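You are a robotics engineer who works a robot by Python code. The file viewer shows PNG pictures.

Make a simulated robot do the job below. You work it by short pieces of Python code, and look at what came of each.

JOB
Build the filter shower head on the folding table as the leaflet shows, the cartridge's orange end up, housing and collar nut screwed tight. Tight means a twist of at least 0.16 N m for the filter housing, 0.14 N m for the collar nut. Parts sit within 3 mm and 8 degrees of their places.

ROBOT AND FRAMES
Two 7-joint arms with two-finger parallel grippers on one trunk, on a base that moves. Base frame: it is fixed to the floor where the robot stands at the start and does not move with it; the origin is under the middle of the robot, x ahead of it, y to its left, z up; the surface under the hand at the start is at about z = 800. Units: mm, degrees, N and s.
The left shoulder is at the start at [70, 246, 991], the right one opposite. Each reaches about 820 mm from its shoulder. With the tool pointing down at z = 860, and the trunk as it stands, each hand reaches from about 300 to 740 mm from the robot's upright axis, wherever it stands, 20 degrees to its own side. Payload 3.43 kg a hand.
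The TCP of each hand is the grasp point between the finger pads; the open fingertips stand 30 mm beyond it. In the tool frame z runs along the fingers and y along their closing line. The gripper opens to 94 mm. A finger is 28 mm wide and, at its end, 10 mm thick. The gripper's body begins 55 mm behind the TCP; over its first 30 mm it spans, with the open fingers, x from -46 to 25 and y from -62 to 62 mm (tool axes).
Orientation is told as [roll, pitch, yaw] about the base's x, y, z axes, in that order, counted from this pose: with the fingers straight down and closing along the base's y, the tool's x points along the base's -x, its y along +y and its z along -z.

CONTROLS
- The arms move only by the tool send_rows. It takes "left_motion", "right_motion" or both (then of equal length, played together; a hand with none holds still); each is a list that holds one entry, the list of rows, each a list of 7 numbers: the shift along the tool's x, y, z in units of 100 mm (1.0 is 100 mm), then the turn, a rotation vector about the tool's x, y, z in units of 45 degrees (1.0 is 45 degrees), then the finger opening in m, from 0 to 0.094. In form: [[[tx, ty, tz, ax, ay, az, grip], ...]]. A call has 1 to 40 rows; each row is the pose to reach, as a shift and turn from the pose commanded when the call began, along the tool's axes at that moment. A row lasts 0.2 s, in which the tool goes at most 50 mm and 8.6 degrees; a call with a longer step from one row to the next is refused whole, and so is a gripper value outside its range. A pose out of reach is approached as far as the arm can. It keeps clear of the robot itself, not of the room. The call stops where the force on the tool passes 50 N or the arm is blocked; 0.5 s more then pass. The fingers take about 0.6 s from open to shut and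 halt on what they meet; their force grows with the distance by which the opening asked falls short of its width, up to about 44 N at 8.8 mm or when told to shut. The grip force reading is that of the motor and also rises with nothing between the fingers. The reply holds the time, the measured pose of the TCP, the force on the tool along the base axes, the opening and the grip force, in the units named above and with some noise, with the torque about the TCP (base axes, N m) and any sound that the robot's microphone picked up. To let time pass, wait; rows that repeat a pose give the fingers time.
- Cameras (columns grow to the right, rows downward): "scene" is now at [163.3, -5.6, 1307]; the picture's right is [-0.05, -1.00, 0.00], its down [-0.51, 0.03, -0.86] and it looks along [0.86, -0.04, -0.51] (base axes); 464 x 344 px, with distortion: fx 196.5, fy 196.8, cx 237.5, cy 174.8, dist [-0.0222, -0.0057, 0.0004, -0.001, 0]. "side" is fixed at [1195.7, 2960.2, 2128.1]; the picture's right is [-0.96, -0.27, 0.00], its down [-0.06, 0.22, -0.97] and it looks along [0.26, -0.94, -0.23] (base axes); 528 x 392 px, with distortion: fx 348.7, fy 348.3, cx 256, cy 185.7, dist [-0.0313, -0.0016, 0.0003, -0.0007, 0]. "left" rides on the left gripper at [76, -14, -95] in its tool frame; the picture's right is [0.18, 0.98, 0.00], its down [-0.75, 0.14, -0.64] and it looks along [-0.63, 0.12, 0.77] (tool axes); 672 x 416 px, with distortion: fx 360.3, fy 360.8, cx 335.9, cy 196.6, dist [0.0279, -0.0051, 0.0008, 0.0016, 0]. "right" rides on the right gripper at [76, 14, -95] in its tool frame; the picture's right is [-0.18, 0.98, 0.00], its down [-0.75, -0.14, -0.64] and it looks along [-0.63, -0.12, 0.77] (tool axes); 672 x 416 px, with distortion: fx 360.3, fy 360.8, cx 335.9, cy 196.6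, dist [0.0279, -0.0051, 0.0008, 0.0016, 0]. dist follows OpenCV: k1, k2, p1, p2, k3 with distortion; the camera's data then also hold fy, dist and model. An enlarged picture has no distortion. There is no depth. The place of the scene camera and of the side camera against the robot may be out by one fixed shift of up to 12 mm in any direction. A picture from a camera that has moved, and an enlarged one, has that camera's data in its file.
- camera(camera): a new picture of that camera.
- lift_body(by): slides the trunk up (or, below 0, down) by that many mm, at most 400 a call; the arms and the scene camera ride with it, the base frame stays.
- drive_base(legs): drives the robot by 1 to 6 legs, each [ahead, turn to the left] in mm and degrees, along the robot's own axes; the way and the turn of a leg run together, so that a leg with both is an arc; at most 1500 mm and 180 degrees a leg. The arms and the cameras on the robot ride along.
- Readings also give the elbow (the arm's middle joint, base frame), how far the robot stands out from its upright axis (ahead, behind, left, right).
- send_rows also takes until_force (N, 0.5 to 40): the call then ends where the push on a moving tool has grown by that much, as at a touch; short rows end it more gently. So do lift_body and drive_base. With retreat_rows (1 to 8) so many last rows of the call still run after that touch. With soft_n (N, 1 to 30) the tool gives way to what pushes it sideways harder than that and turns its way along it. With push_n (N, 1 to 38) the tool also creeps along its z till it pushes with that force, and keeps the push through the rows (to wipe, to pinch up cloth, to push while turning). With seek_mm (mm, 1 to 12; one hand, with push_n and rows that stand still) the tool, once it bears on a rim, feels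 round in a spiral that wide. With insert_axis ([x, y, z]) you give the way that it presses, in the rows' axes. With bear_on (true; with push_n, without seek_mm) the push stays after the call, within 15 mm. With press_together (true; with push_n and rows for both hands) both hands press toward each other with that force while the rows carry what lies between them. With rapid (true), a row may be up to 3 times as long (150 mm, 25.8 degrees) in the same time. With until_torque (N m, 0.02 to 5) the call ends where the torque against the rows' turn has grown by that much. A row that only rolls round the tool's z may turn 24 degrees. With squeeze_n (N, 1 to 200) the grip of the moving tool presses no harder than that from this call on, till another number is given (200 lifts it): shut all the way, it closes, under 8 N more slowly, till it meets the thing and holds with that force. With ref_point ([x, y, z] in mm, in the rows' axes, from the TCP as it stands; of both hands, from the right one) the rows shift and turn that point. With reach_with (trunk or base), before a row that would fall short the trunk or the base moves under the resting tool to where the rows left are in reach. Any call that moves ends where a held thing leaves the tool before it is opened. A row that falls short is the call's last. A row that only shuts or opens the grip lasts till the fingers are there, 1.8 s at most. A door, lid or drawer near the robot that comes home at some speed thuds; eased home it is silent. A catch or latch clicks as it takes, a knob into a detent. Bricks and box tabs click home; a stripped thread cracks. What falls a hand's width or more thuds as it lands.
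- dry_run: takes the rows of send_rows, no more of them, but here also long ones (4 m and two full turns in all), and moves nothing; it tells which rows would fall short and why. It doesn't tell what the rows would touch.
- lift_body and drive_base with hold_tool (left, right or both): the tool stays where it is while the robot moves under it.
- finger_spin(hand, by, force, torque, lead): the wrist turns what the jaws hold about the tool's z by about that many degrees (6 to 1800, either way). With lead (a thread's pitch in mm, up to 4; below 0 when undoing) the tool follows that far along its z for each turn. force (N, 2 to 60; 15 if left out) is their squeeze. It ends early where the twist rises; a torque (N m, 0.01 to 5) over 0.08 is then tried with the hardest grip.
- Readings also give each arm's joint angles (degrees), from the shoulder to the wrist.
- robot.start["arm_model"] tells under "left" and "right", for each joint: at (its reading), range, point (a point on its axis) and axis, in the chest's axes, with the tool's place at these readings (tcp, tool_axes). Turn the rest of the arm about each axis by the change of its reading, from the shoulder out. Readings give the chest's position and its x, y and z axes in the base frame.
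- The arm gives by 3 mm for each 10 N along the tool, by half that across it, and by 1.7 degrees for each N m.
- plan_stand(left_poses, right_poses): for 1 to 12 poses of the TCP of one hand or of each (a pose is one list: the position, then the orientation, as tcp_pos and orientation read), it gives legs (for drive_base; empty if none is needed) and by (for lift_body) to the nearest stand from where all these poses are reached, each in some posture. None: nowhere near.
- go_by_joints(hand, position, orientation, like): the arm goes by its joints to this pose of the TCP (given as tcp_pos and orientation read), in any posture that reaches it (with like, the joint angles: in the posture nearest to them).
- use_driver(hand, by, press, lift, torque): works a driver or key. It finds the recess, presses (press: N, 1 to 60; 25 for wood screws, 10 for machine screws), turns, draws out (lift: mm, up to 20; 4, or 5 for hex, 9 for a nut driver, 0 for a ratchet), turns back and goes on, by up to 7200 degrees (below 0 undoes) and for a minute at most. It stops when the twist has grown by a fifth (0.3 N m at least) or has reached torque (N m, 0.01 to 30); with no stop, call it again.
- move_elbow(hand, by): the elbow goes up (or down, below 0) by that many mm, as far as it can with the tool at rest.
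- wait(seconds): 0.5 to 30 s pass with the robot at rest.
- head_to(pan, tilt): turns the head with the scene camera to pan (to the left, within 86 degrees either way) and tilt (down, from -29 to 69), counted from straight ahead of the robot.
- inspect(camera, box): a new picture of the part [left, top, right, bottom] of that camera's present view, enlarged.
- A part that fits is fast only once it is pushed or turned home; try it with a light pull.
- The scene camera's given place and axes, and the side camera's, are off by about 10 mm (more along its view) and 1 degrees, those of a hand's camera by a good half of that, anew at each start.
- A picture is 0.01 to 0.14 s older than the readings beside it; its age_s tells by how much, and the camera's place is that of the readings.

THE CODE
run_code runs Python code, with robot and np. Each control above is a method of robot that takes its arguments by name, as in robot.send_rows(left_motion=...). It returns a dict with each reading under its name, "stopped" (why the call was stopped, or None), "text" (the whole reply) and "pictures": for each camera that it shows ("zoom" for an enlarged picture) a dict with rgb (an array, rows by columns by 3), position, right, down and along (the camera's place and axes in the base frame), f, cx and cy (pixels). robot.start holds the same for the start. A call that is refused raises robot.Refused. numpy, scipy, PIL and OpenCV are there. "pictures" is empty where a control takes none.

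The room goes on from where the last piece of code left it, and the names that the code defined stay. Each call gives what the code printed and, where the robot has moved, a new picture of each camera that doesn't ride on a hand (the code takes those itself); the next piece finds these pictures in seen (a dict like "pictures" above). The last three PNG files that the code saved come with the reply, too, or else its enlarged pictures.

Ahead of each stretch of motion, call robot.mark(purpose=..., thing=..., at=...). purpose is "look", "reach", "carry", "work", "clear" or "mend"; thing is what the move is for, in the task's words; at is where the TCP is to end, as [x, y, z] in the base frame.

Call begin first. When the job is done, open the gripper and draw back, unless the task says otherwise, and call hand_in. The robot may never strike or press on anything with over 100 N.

Request:
begin()

```text
The code runs in /workdir/runs/start0.
clock: 0.0
left_tcp_pos: [497.1, 216.4, 1003.6]
left_orientation: [0.1, 0.0, 0.0]
left_wrist_force: [0.4, 0.3, 0.2]
left_torque: [-0.03, -0.03, 0.01]
left_opening: 93.9
left_finger_force: 0.1
left_joint angles: [159.6, 22.0, 24.9, 93.5, -1.1, -92.1, 52.5]
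left_elbow: [192.7, 343.7, 1238.1]
right_tcp_pos: [384.8, -177.7, 1085.0]
right_orientation: [0.1, 0.0, 0.1]
right_wrist_force: [0.1, 0.2, -0.1]
right_torque: [-0.04, -0.01, -0.03]
right_opening: 93.9
right_finger_force: 0.0
right_joint angles: [169.4, 36.0, 44.1, 105.7, 4.2, -113.0, 81.5]
right_elbow: [138.8, -402.8, 1230.1]
trunk travel left (down, up): [-571.0, 269.0]
robot x, y, heading: [-2.6, -0.5, -0.0]
stands out: [557.0, 272.0, 417.0, 479.0]
chest position: [-0.0, -0.4, 996.4]
chest axes: [[1.0, 0.0, -0.0001], [0.0, 1.0, 0.0], [0.0001, 0.0, 1.0]]
head pan, tilt: [-2.8, 30.9]
at 0 s; pictures: scene, side
```

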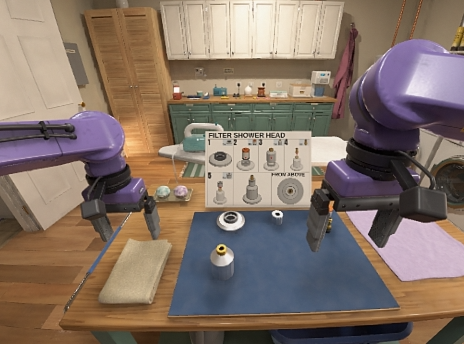

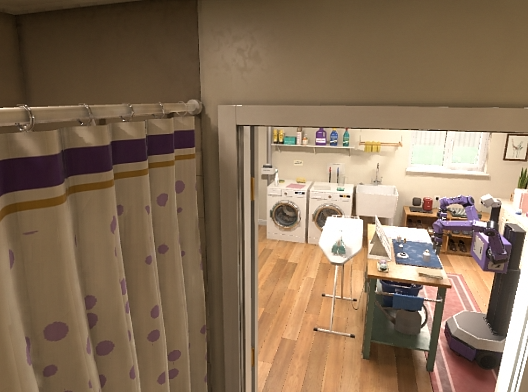

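```python
from PIL import Image
import cv2
def save(p,name,sc=1):
    im=Image.fromarray(np.array(p['rgb'],dtype=np.uint8))
    if sc!=1: im=im.resize((int(im.width*sc),int(im.height*sc)),Image.LANCZOS)
    im.save(name)
r=robot.inspect(camera='scene',box=[200,125,320,215]); z=r['pictures']['zoom']; save(z,'a.png'); print(z['rgb'].shape,{k:v for k,v in z.items() if k!='rgb'})
r=robot.inspect(camera='scene',box=[190,190,350,310]); z=r['pictures']['zoom']; save(z,'b.png')
r=robot.inspect(camera='side',box=[360,205,460,285]); z=r['pictures']['zoom']; save(z,'c.png')
print(robot.start.keys()); print(robot.start['arm_model'])
```

```text
(348, 464, 3) {'position': array([ 163.3,   -5.6, 1307. ]), 'right': array([-0.0489, -0.9988,  0.    ]), 'down': array([-0.5126,  0.0251, -0.8583]), 'along': array([ 0.8573, -0.042 , -0.5132]), 'f': 755.9, 'cx': 144.3, 'cy': 192.6, 'age_s': 0.019}
dict_keys(['stopped', 'text', 'clock', 'left_tcp_pos', 'left_orientation', 'left_wrist_force', 'left_torque', 'left_opening', 'left_finger_force', 'left_joint angles', 'left_elbow', 'right_tcp_pos', 'right_orientation', 'right_wrist_force', 'right_torque', 'right_opening', 'right_finger_force', 'right_joint angles', 'right_elbow', 'trunk travel left (down, up)', 'robot x, y, heading', 'stands out', 'chest position', 'chest axes', 'head pan, tilt', 'pictures', 'arm_model'])
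{'left': {'at': [159.56, 22.03, 24.94, 93.54, -1.11, -92.15, 52.53], 'range': [[-66.0, 170.0], [-23.0, 147.0], [-147.0, 147.0], [2.0, 144.0], [-164.0, 164.0], [-164.0, 164.0], [-172.0, 172.0]], 'point': [[69.9, 177.1, -4.9], [69.9, 246.3, -4.9], [98.0, 278.9, 70.5], [190.4, 343.3, 241.6], [296.2, 309.5, 243.3], [497.1, 215.5, 192.9], [497.1, 215.5, 137.9]], 'axis': [[0.0, -1.0, 0.0], [-0.9371, 0.0, 0.3491], [-0.3236, -0.3751, -0.8686], [0.2763, 0.8406, -0.466], [-0.8832, 0.4132, 0.2216], [-0.6873, -0.5269, 0.5], [-0.0004, 0.0001, 1.0]], 'slides': [False, False, False, False, False, False, False], 'tcp': [497.2, 215.5, 2.9], 'tool_axes': [[-1.0, -0.0002, -0.0004], [-0.0002, 1.0, -0.0001], [0.0004, -0.0001, -1.0]]}, 'right': {'at': [169.42, 36.01, 44.07, 105.69, 4.2, -113.04, 81.53], 'range': [[-66.0, 170.0], [-23.0, 147.0], [-147.0, 147.0], [2.0, 144.0], [-164.0, 164.0], [-164.0, 164.0], [-172.0, 172.0]], 'point': [[69.9, -177.1, -4.9], [69.9, -246.3, -4.9], [82.8, -297.3, 64.2], [136.0, -399.8, 233.3], [222.7, -337.1, 263.0], [384.7, -177.7, 273.3], [384.7, -177.6, 218.3]], 'axis': [[0.0, -1.0, 0.0], [0.983, 0.0, -0.1834], [0.1484, -0.5879, 0.7952], [-0.6063, 0.5812, 0.5428], [0.712, 0.7007, 0.045], [0.8573, -0.1252, -0.4994], [0.0011, 0.0013, -1.0]], 'slides': [False, False, False, False, False, False, False], 'tcp': [384.9, -177.4, 83.3], 'tool_axes': [[-1.0, -0.002, -0.001], [-0.002, 1.0, 0.0013], [0.0011, 0.0013, -1.0]]}}
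at 0 s; pictures: a.png, b.png, c.png
```

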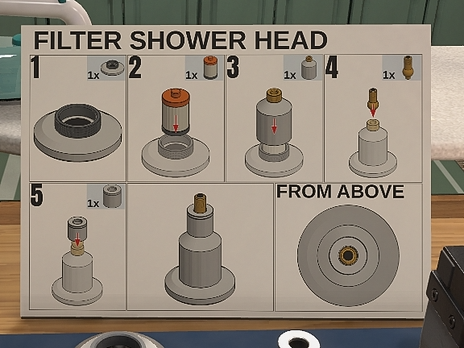

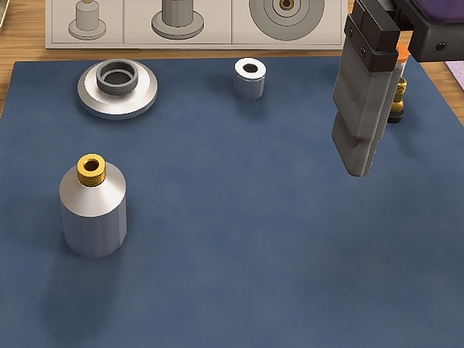

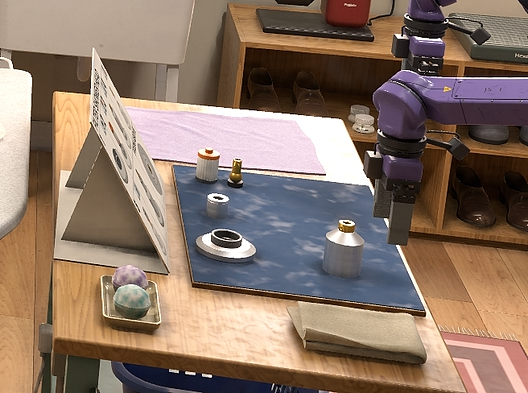

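```python
def insp(cam,box,name=None,sc=1):
    z=robot.inspect(camera=cam,box=[int(round(b)) for b in box])['pictures']['zoom']
    if name: save(z,name,sc)
    return z
insp('scene',[204,135,262,175],'a.png',2)
insp('scene',[254,135,314,175],'b.png',2)
insp('scene',[204,168,280,210],'c.png',2)
```

```text
at 0 s; pictures: a.png, b.png, c.png
```

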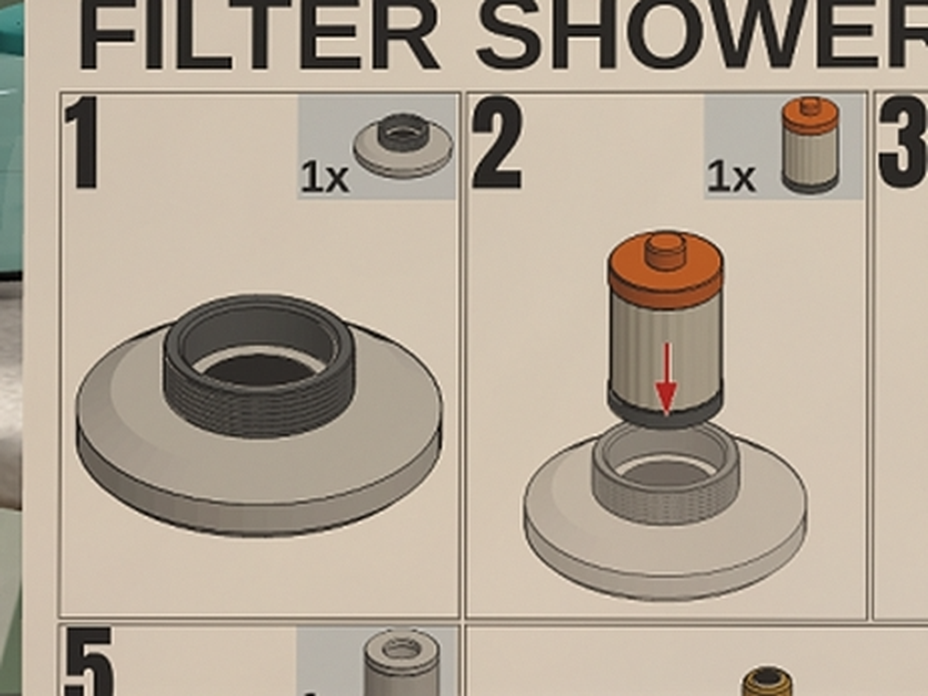

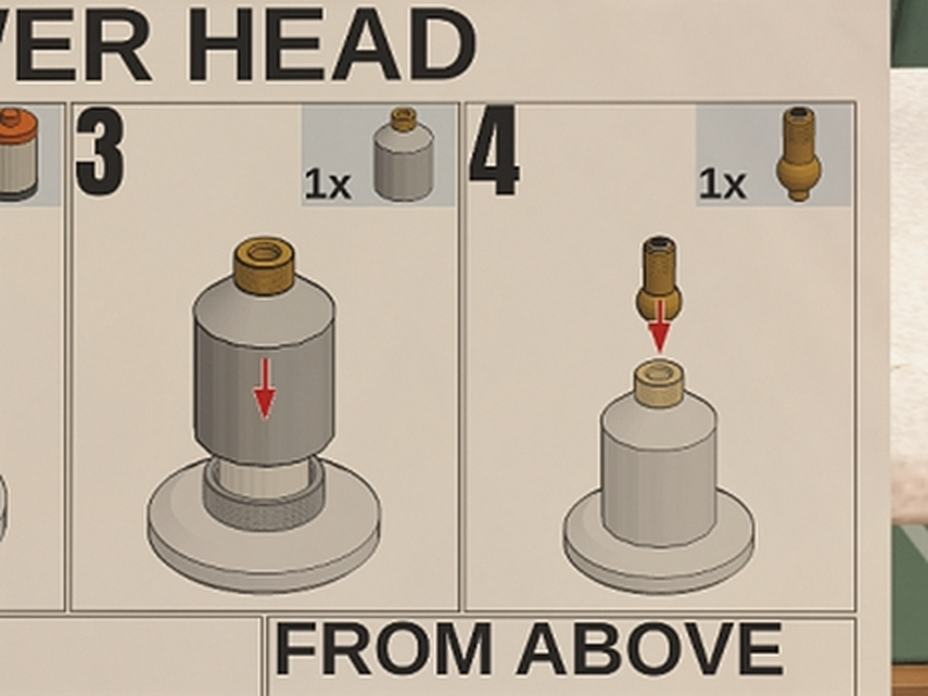

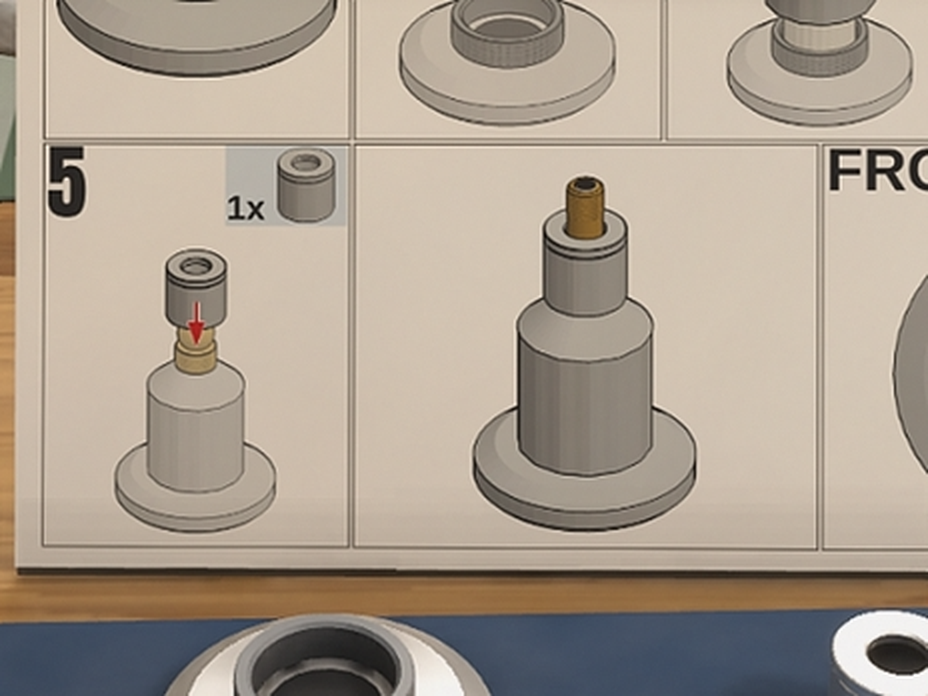

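```python
L0=robot.camera(camera='left')['pictures']['left']; R0=robot.camera(camera='right')['pictures']['right']
save(L0,'a.png',1.5); save(R0,'b.png',1.5)
insp('side',[390,225,436,262],'c.png',2)
for p in (L0,R0): print({k:v for k,v in p.items() if k!='rgb'})
```

```text
{'position': array([ 419.7,  201.1, 1098.4]), 'right': array([-1.856e-01,  9.826e-01,  5.000e-04]), 'down': array([0.7543, 0.1422, 0.641 ]), 'along': array([ 0.6297,  0.1193, -0.7675]), 'f': 360.3, 'cx': 335.9, 'cy': 196.6, 'fy': 360.8, 'dist': array([ 0.0279, -0.0051,  0.0008,  0.0016,  0.    ]), 'model': 'radial', 'age_s': 0.044}
{'position': array([ 309.3, -163.5, 1178.9]), 'right': array([0.1809, 0.9835, 0.002 ]), 'down': array([ 0.754 , -0.14  ,  0.6417]), 'along': array([ 0.6315, -0.1147, -0.7668]), 'f': 360.3, 'cx': 335.9, 'cy': 196.6, 'fy': 360.8, 'dist': array([ 0.0279, -0.0051,  0.0008,  0.0016,  0.    ]), 'model': 'radial', 'age_s': 0.014}
at 0 s; pictures: a.png, b.png, c.png
```

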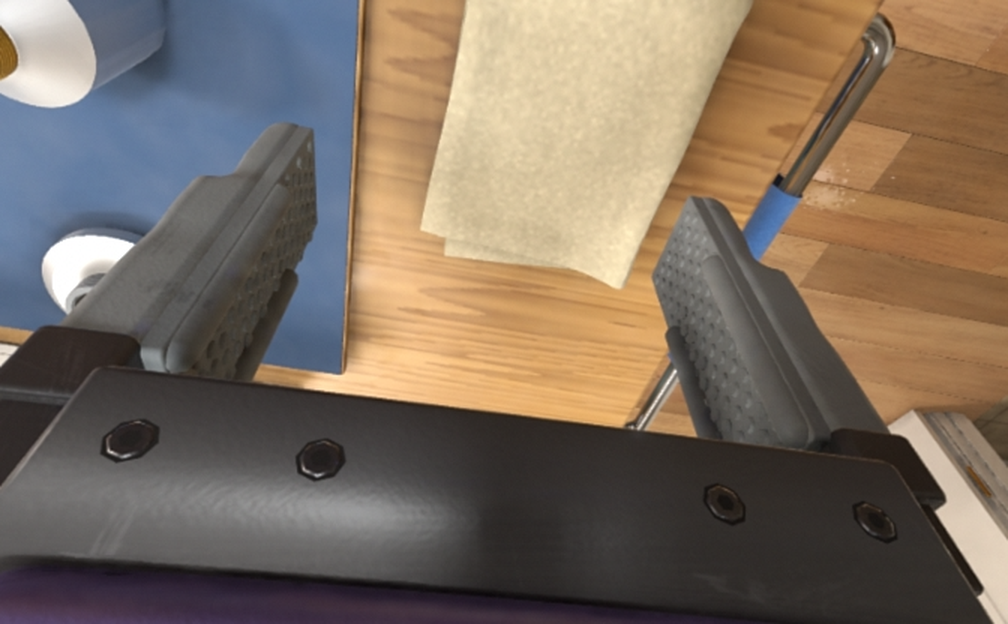

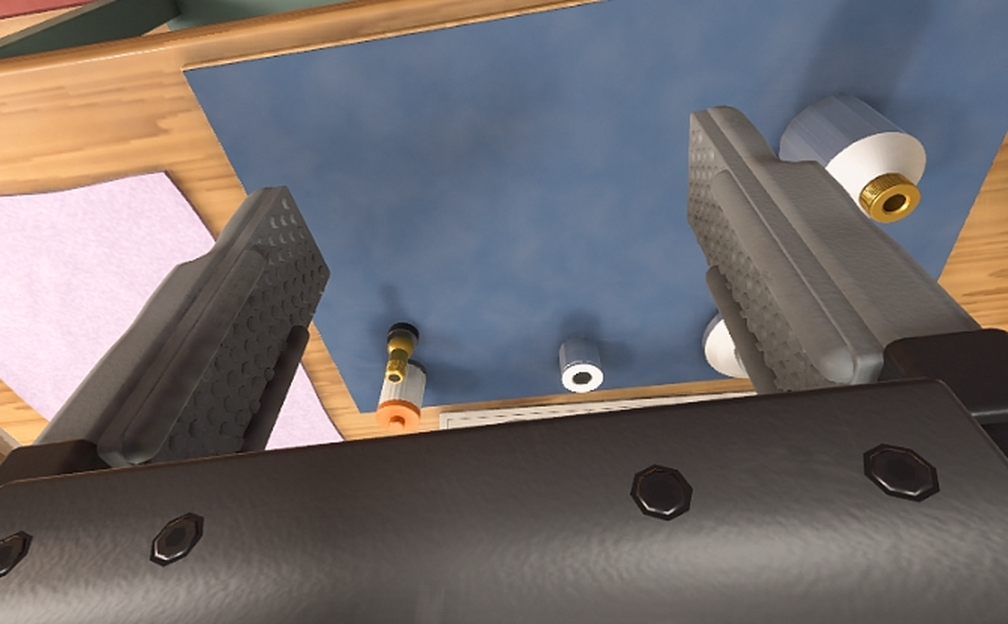

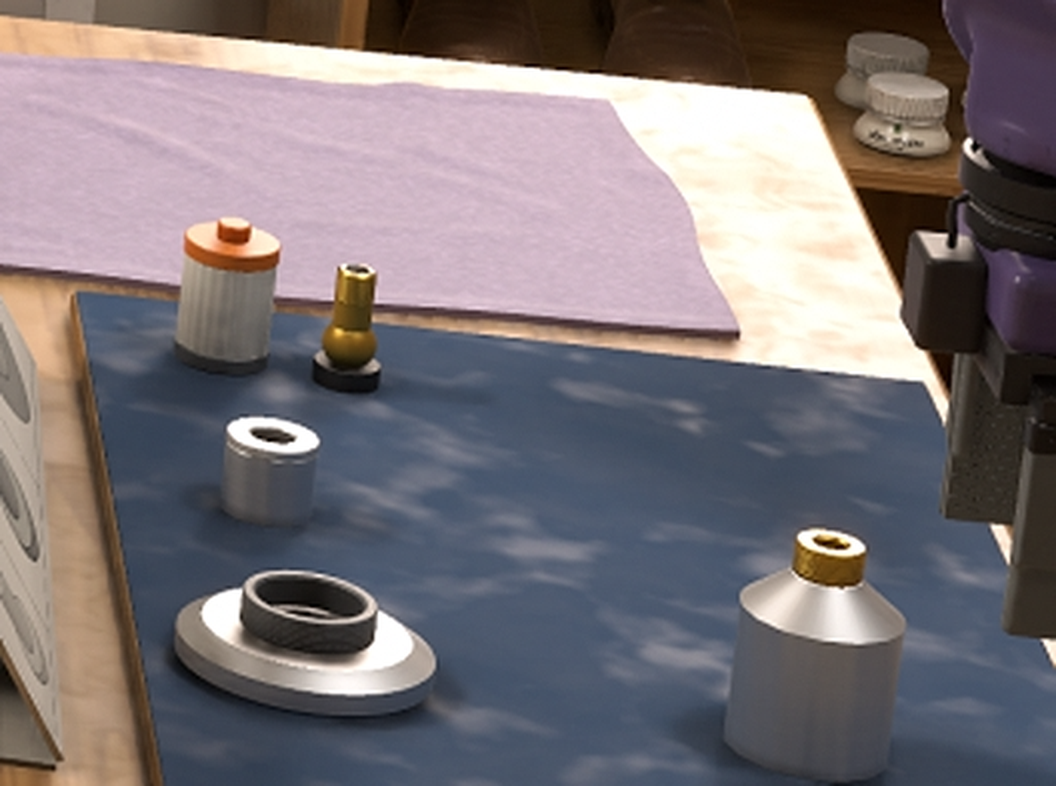

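```python
def ray(p,u,v):
    if 'dist' in p:
        K=np.array([[p['f'],0,p['cx']],[0,p.get('fy',p['f']),p['cy']],[0,0,1]])
        x,y=cv2.undistortPoints(np.array([[[u,v]]],float),K,np.array(p['dist'],float))[0,0]
    else:
        x=(u-p['cx'])/p['f']; y=(v-p['cy'])/p.get('fy',p['f'])
    d=np.array(p['along'])+x*np.array(p['right'])+y*np.array(p['down'])
    return np.array(p['position'],float),d/np.linalg.norm(d)
def onz(p,u,v,z):
    o,d=ray(p,u,v); return o+d*(z-o[2])/d[2]
def proj(p,P):
    P=np.atleast_2d(P)-np.array(p['position'])
    x=P@np.array(p['right']);y=P@np.array(p['down']);z=P@np.array(p['along'])
    x=x/z;y=y/z
    if 'dist' in p:
        k1,k2,p1,p2,k3=p['dist'];r2=x*x+y*y;k=1+k1*r2+k2*r2*r2+k3*r2**3
        x,y=x*k+2*p1*x*y+p2*(r2+2*x*x),y*k+p1*(r2+2*y*y)+2*p2*x*y
    return np.stack([p['cx']+p['f']*x,p['cy']+p.get('fy',p['f'])*y],1)
def tri(rays):
    A=np.zeros((3,3));b=np.zeros(3)
    for o,d in rays:
        M=np.eye(3)-np.outer(d,d);A+=M;b+=M@o
    P=np.linalg.solve(A,b)
    return P,[float(np.linalg.norm(np.cross(P-o,d))) for o,d in rays]
def meta(p): return {k:v for k,v in p.items() if k!='rgb'}
Sh=insp('scene',[210,204,252,236],'a.png',2)
Sho=insp('scene',[195,240,251,282],'b.png',2)
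Sn=insp('scene',[260,204,296,231],'c.png',2)
for p in (Sh,Sho,Sn): print(meta(p),p['rgb'].shape)
```

```text
{'position': array([ 163.3,   -5.6, 1307. ]), 'right': array([-0.0489, -0.9988,  0.    ]), 'down': array([-0.5126,  0.0251, -0.8583]), 'along': array([ 0.8573, -0.042 , -0.5132]), 'f': 2131.7, 'cx': 302.3, 'cy': -315.9, 'age_s': 0.019} (348, 464, 3)
{'position': array([ 163.3,   -5.6, 1307. ]), 'right': array([-0.0489, -0.9988,  0.    ]), 'down': array([-0.5126,  0.0251, -0.8583]), 'along': array([ 0.8573, -0.042 , -0.5132]), 'f': 1603.5, 'cx': 350.6, 'cy': -531.9, 'age_s': 0.019} (348, 464, 3)
{'position': array([ 163.3,   -5.6, 1307. ]), 'right': array([-0.0489, -0.9988,  0.    ]), 'down': array([-0.5126,  0.0251, -0.8583]), 'along': array([ 0.8573, -0.042 , -0.5132]), 'f': 2515.2, 'cx': -288.5, 'cy': -373.8, 'age_s': 0.019} (348, 464, 3)
at 0 s; pictures: a.png, b.png, c.png
```

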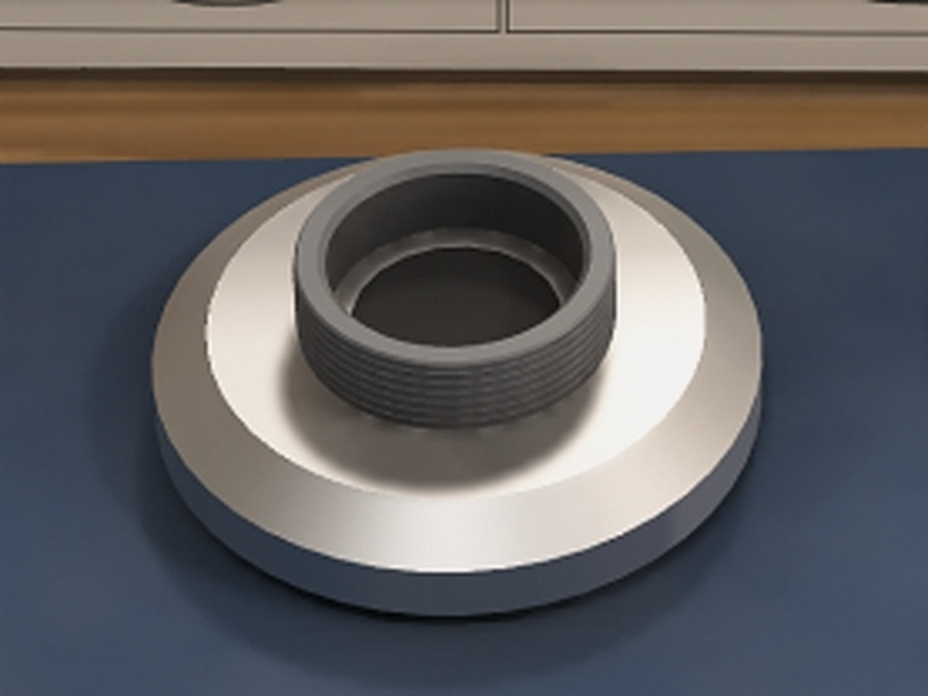

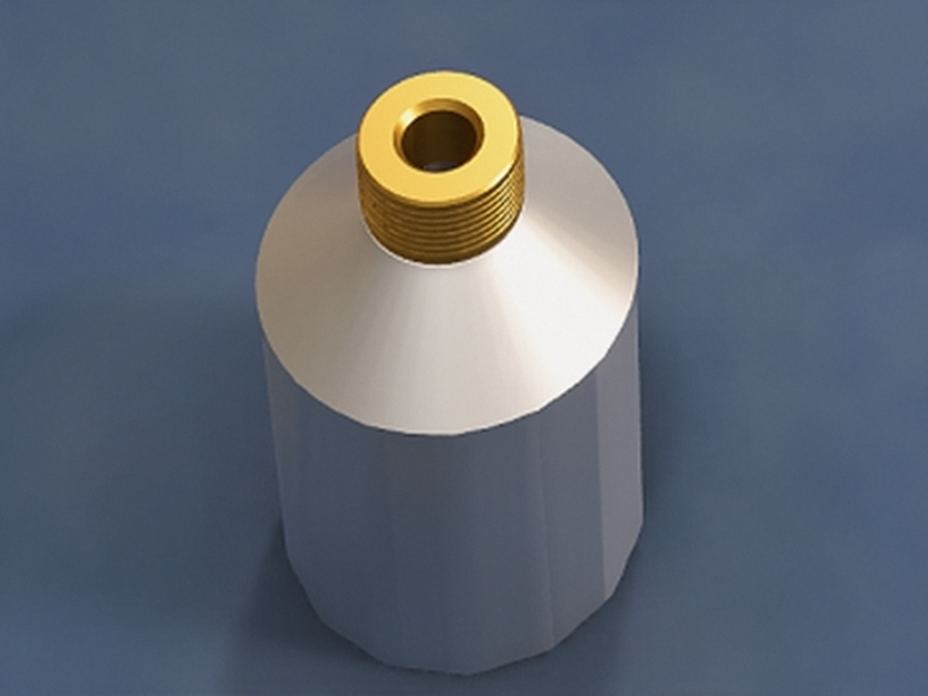

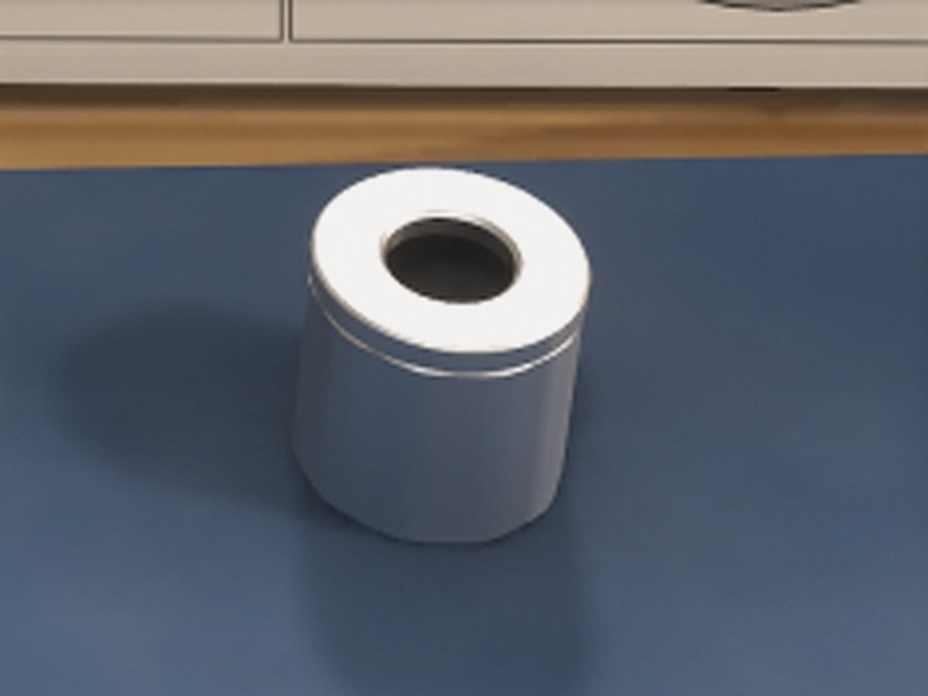

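```python
Rho=insp('right',[505,55,665,155],'a.png',1.5)
Rn=insp('right',[335,210,447,280],'b.png',1.5)
Rb=insp('right',[205,208,335,290],'c.png',1.5)
for p in (Rho,Rn,Rb): print(meta(p),p['rgb'].shape)
```

```text
{'position': array([ 309.3, -163.5, 1178.9]), 'right': array([0.1809, 0.9835, 0.002 ]), 'down': array([ 0.754 , -0.14  ,  0.6417]), 'along': array([ 0.6315, -0.1147, -0.7668]), 'f': 1511.0, 'cx': -688.9, 'cy': 587.2, 'age_s': 0.014} (416, 672, 3)
{'position': array([ 309.3, -163.5, 1178.9]), 'right': array([0.1809, 0.9835, 0.002 ]), 'down': array([ 0.754 , -0.14  ,  0.6417]), 'along': array([ 0.6315, -0.1147, -0.7668]), 'f': 2147.0, 'cx': 8.9, 'cy': -79.4, 'age_s': 0.014} (416, 672, 3)
{'position': array([ 309.3, -163.5, 1178.9]), 'right': array([0.1809, 0.9835, 0.002 ]), 'down': array([ 0.754 , -0.14  ,  0.6417]), 'along': array([ 0.6315, -0.1147, -0.7668]), 'f': 1833.0, 'cx': 670.7, 'cy': -57.5, 'age_s': 0.014} (416, 672, 3)
at 0 s; pictures: a.png, b.png, c.png
```

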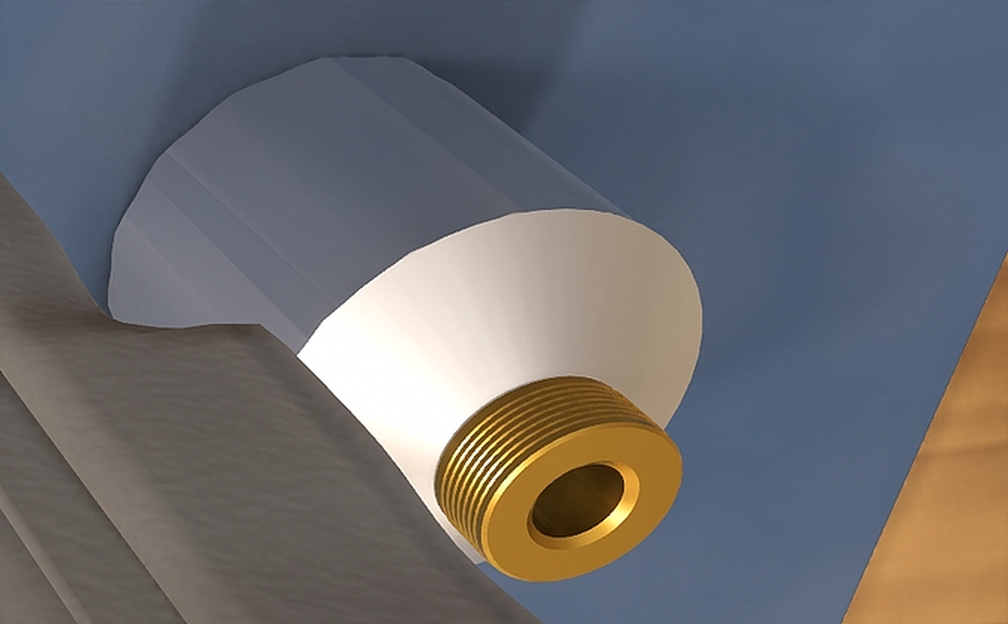

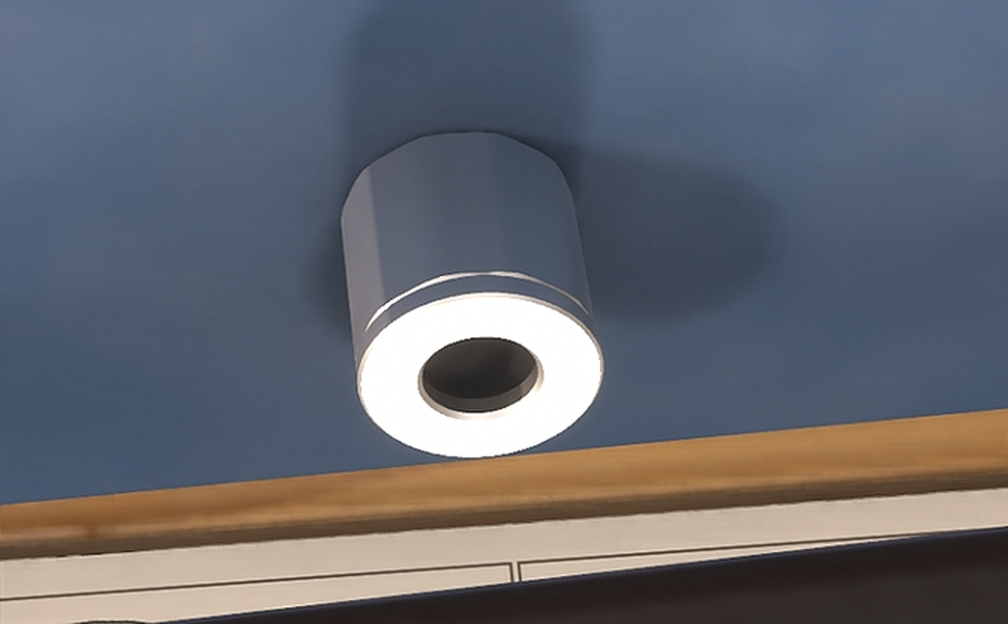

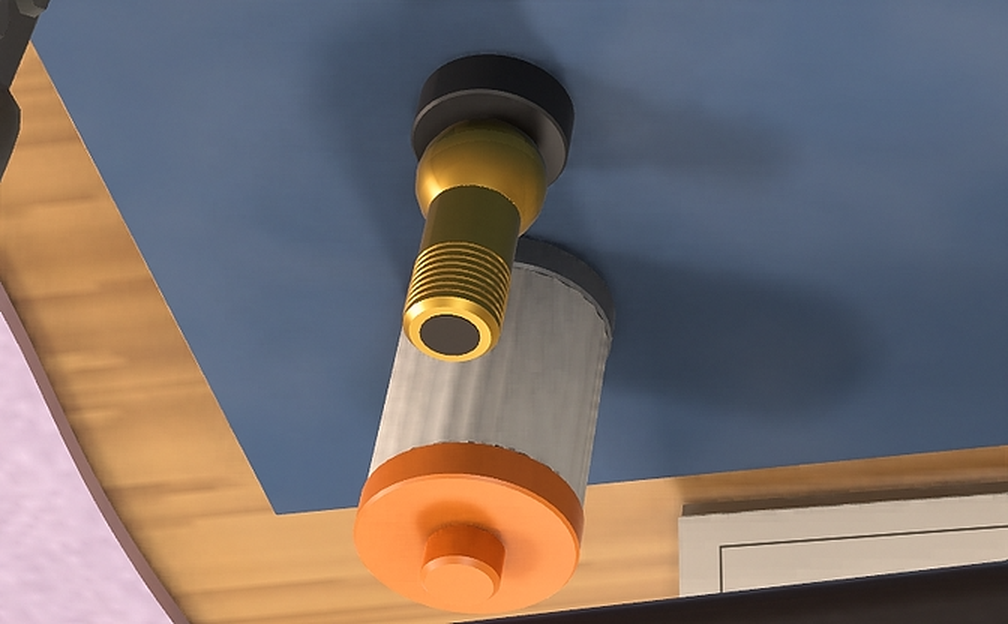

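```python
Sd=insp('side',[390,225,436,262]); print(meta(Sd),Sd['rgb'].shape)
obs={
'hous_top':[(Sho,439/2,137/2),(Rho,582/1.5,503/1.5),(Sd,831/2,541/2)],
'nut_top':[(Sn,451/2,259/2),(Rn,481/1.5,375/1.5),(Sd,273/2,435/2)],
'ball_top':[(Rb,450/1.5,334/1.5),(Sd,356/2,269/2)],
'cart_top':[(Rb,460/1.5,580/1.5),(Sd,234/2,222/2)],
'head_top':[(Sh,455/2,258/2),(Sd,309/2,596/2)],
}
for k,v in obs.items():
    rs=[ray(*o) for o in v]
    print(k,tri(rs))
    if len(rs)==3:
        for i,j in ((0,1),(0,2),(1,2)): print('   ',i,j,tri([rs[i],rs[j]]))
Lh=insp('left',[0,0,130,82],'a.png',1.5)
Lhd=insp('left',[10,140,130,215],'b.png',1.5)
Sb=insp('scene',[305,200,341,236],'c.png',2)
```

```text
{'position': array([1195.7, 2960.2, 2128.1]), 'right': array([-0.9632, -0.2688,  0.    ]), 'down': array([-0.0615,  0.2204, -0.9735]), 'along': array([ 0.2617, -0.9376, -0.2289]), 'f': 3646.1, 'cx': -1392.9, 'cy': -414.0, 'age_s': 0.025} (393, 528, 3)
hous_top (array([507.76216079,  10.08738195, 922.65049321]), [29.331060730487437, 12.735986286390474, 40.94482882587284])
    0 1 (array([492.86008797,  18.86344767, 910.90607597]), [9.301840301706294, 9.301840301706493])
    0 2 (array([513.91914042,   4.72880082, 921.30375788]), [34.91835333009186, 34.91835333009186])
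    1 2 (array([518.09825182,   6.22295398, 933.19743224]), [26.40717834947789, 26.40717834947777])
nut_top (array([ 693.02004146, -173.41091523,  860.87076151]), [30.362140006577253, 16.60448168039297, 43.40948404801559])
    0 1 (array([ 640.88450691, -159.42705959,  880.29543945]), [9.309321071062026, 9.309321071062014])
    0 2 (array([ 697.9851646 , -185.70537619,  860.55864523]), [36.15082233953744, 36.15082233953742])
    1 2 (array([ 703.29405657, -170.88037689,  874.02686614]), [28.838798128978603, 28.838798128978784])
ball_top (array([ 653.93969451, -329.30499224,  891.58723564]), [29.513860681361276, 29.513860681361184])
cart_top (array([ 705.95061653, -343.241098  ,  901.87460972]), [29.529699644853473, 29.5296996448533])
head_top (array([700.27945224, -20.80441558, 858.88128148]), [36.794763400054556, 36.79476340005441])
at 0 s; pictures: a.png, b.png, c.png
```

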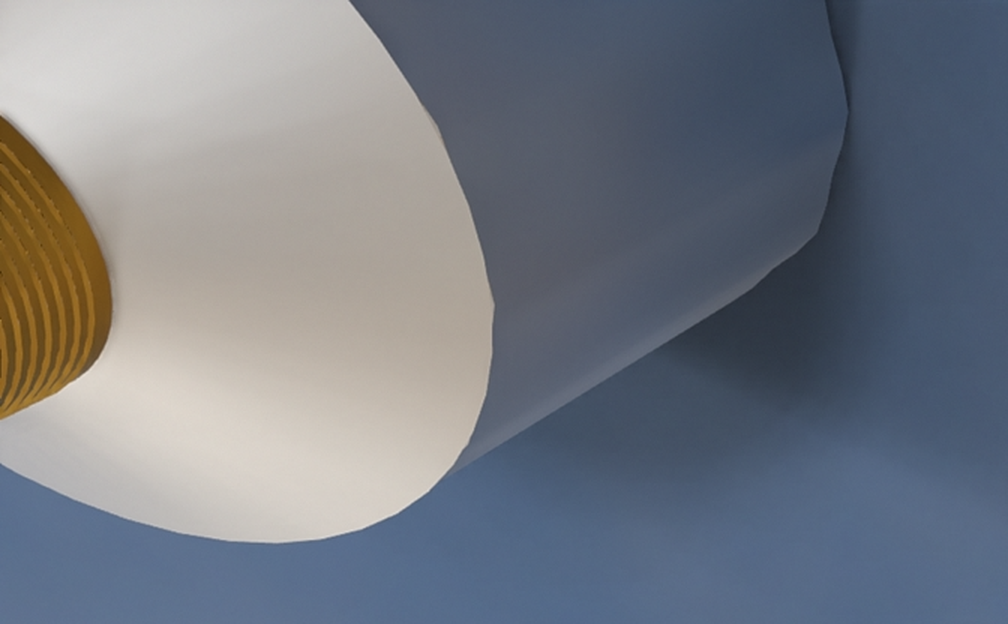

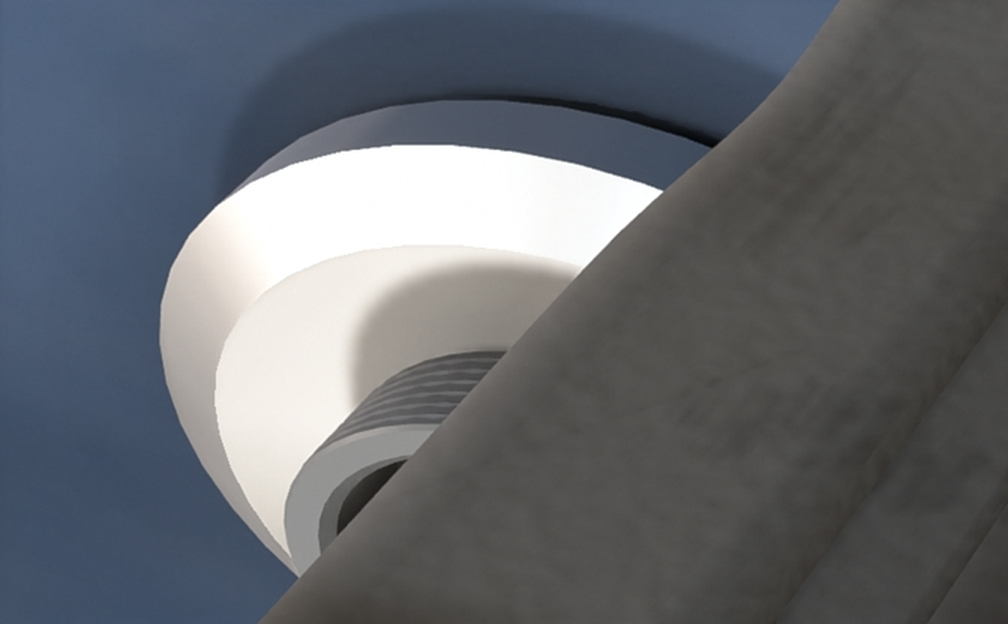

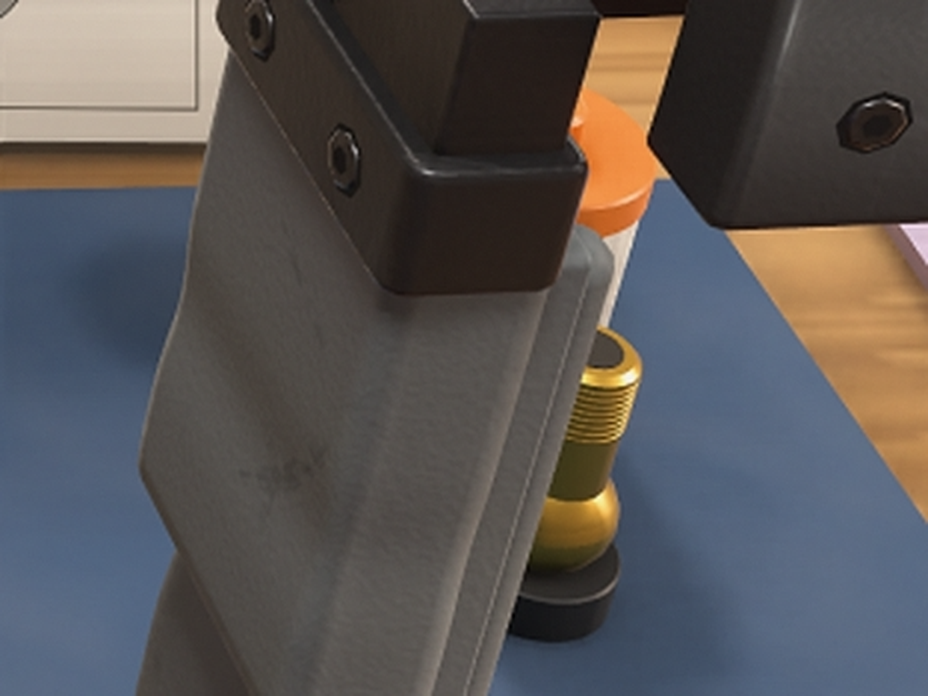

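```python
Sbase=insp('side',[350,250,520,378],'a.png',2)
Sg=insp('side',[420,200,480,245],'b.png',2)
save(robot.start['pictures']['scene'],'c.png',2)
poses=[[690,-330,850,0,0,0],[690,-330,950,0,0,0],[680,-10,860,0,0,0],[680,-10,1030,0,0,0],[495,20,860,0,0,0],[495,20,1000,0,0,0]]
print(robot.plan_stand(right_poses=poses)['text'])
```

```text
legs: [[75.0, 0.0], [0.0, 30.0]]
by: 0.0
at 0 s; pictures: scene, side, a.png, b.png, c.png
```

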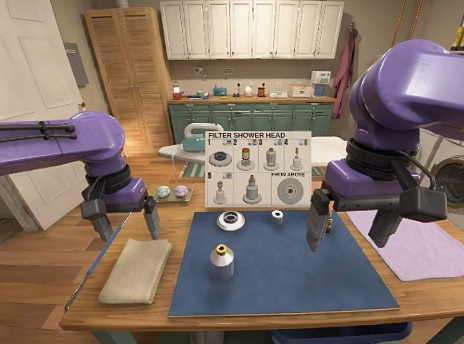

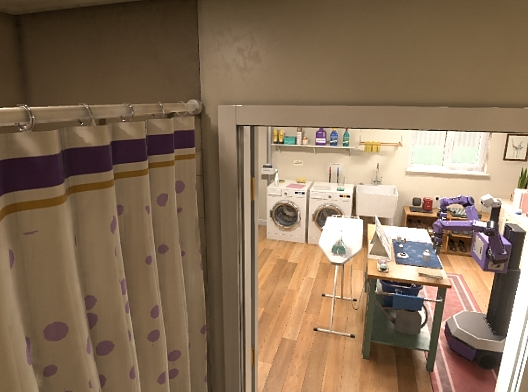

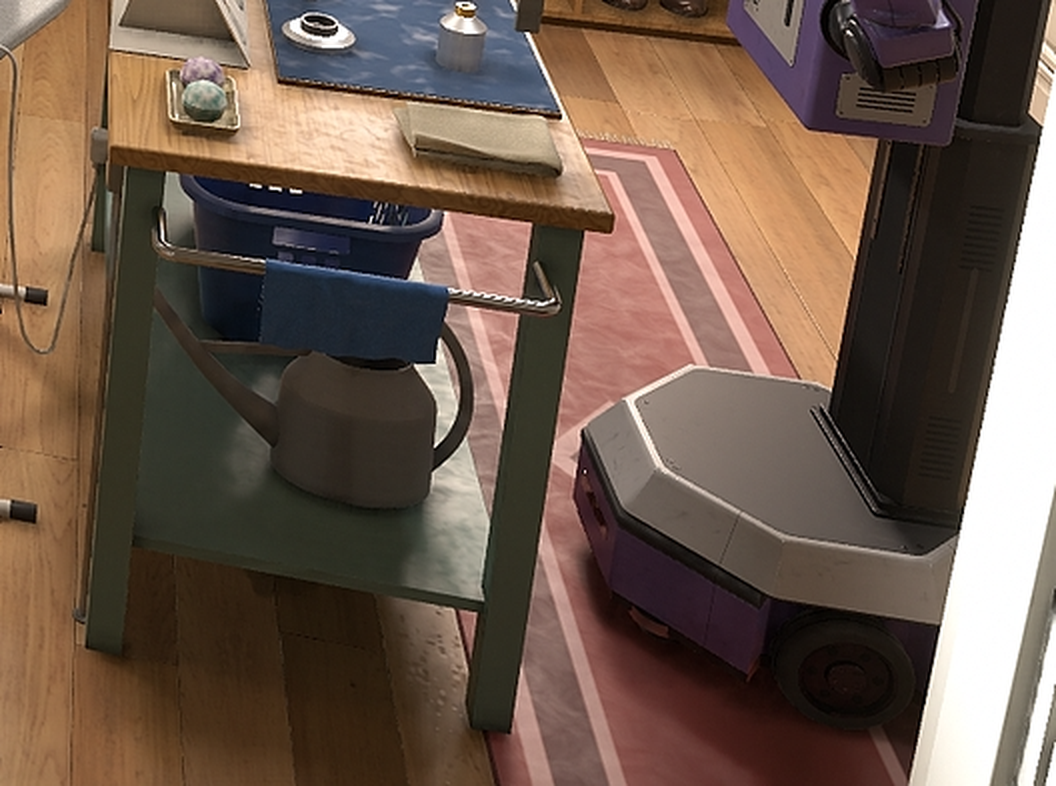

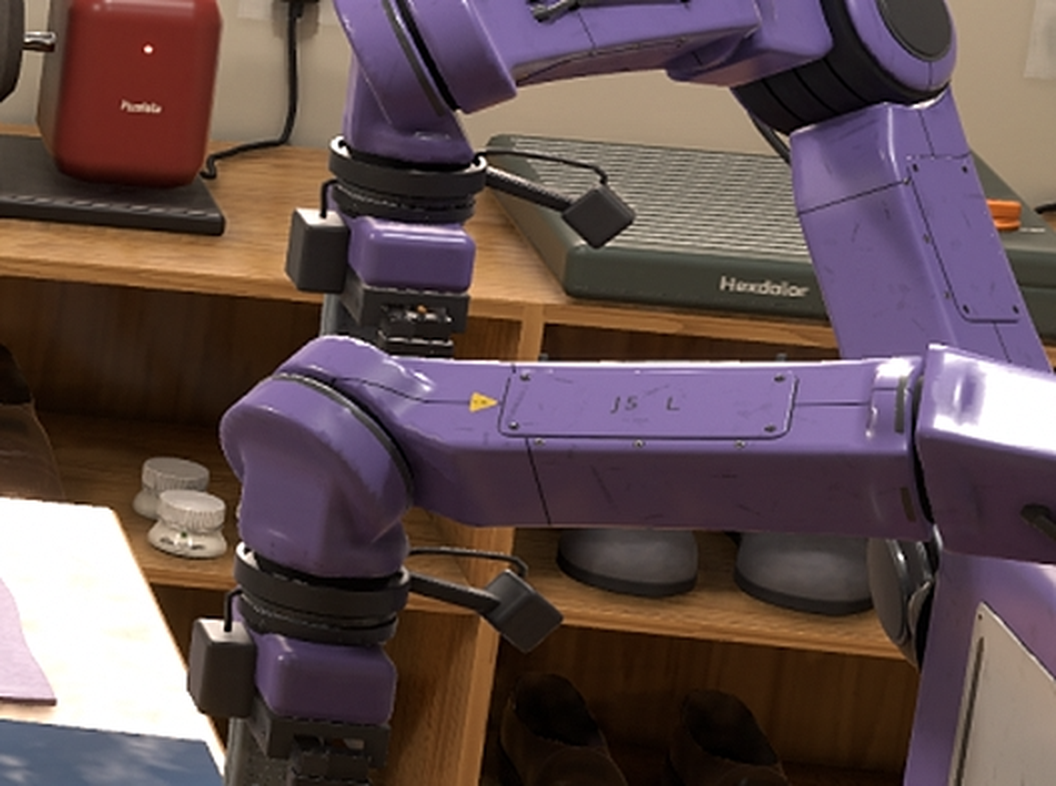

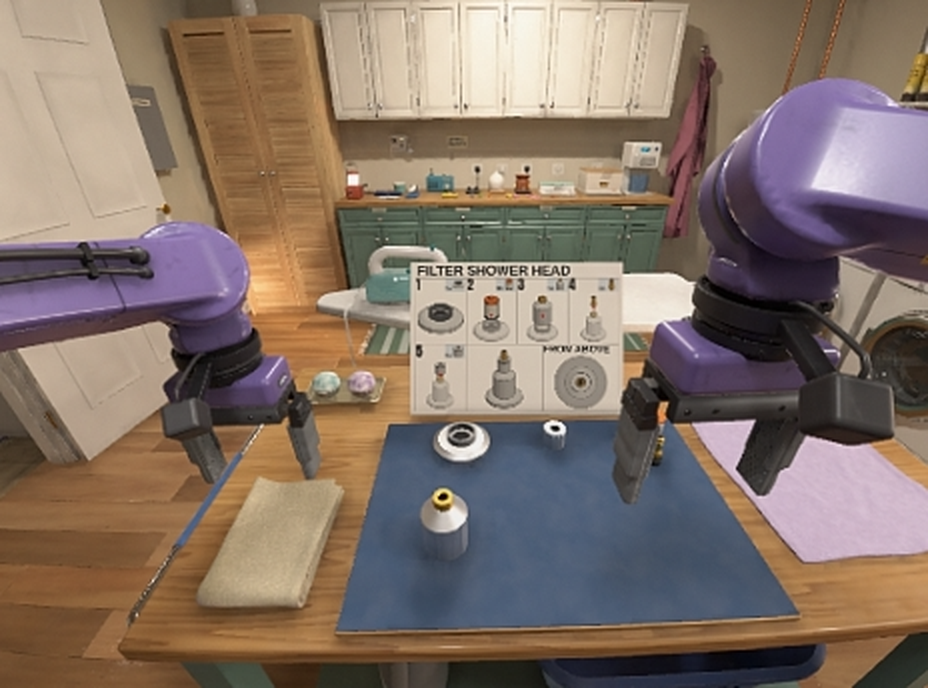

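```python
Rf1=insp('right',[110,110,270,210],'a.png',1.5)
Rf2=insp('right',[410,62,570,162],'b.png',1.5)
Rall=insp('right',[0,0,672,416],'c.png',1.5)
for p in (Rf1,Rf2,Rall): print(meta(p),p['rgb'].shape)
```

```text
{'position': array([ 309.3, -163.5, 1178.9]), 'right': array([0.1809, 0.9835, 0.002 ]), 'down': array([ 0.754 , -0.14  ,  0.6417]), 'along': array([ 0.6315, -0.1147, -0.7668]), 'f': 1502.0, 'cx': 940.8, 'cy': 360.1, 'age_s': 0.014} (416, 672, 3)
{'position': array([ 309.3, -163.5, 1178.9]), 'right': array([0.1809, 0.9835, 0.002 ]), 'down': array([ 0.754 , -0.14  ,  0.6417]), 'along': array([ 0.6315, -0.1147, -0.7668]), 'f': 1505.8, 'cx': -300.6, 'cy': 559.2, 'age_s': 0.014} (416, 672, 3)
{'position': array([ 309.3, -163.5, 1178.9]), 'right': array([0.1809, 0.9835, 0.002 ]), 'down': array([ 0.754 , -0.14  ,  0.6417]), 'along': array([ 0.6315, -0.1147, -0.7668]), 'f': 363.9, 'cx': 337.2, 'cy': 196.9, 'age_s': 0.014} (416, 672, 3)
at 0 s; pictures: a.png, b.png, c.png
```

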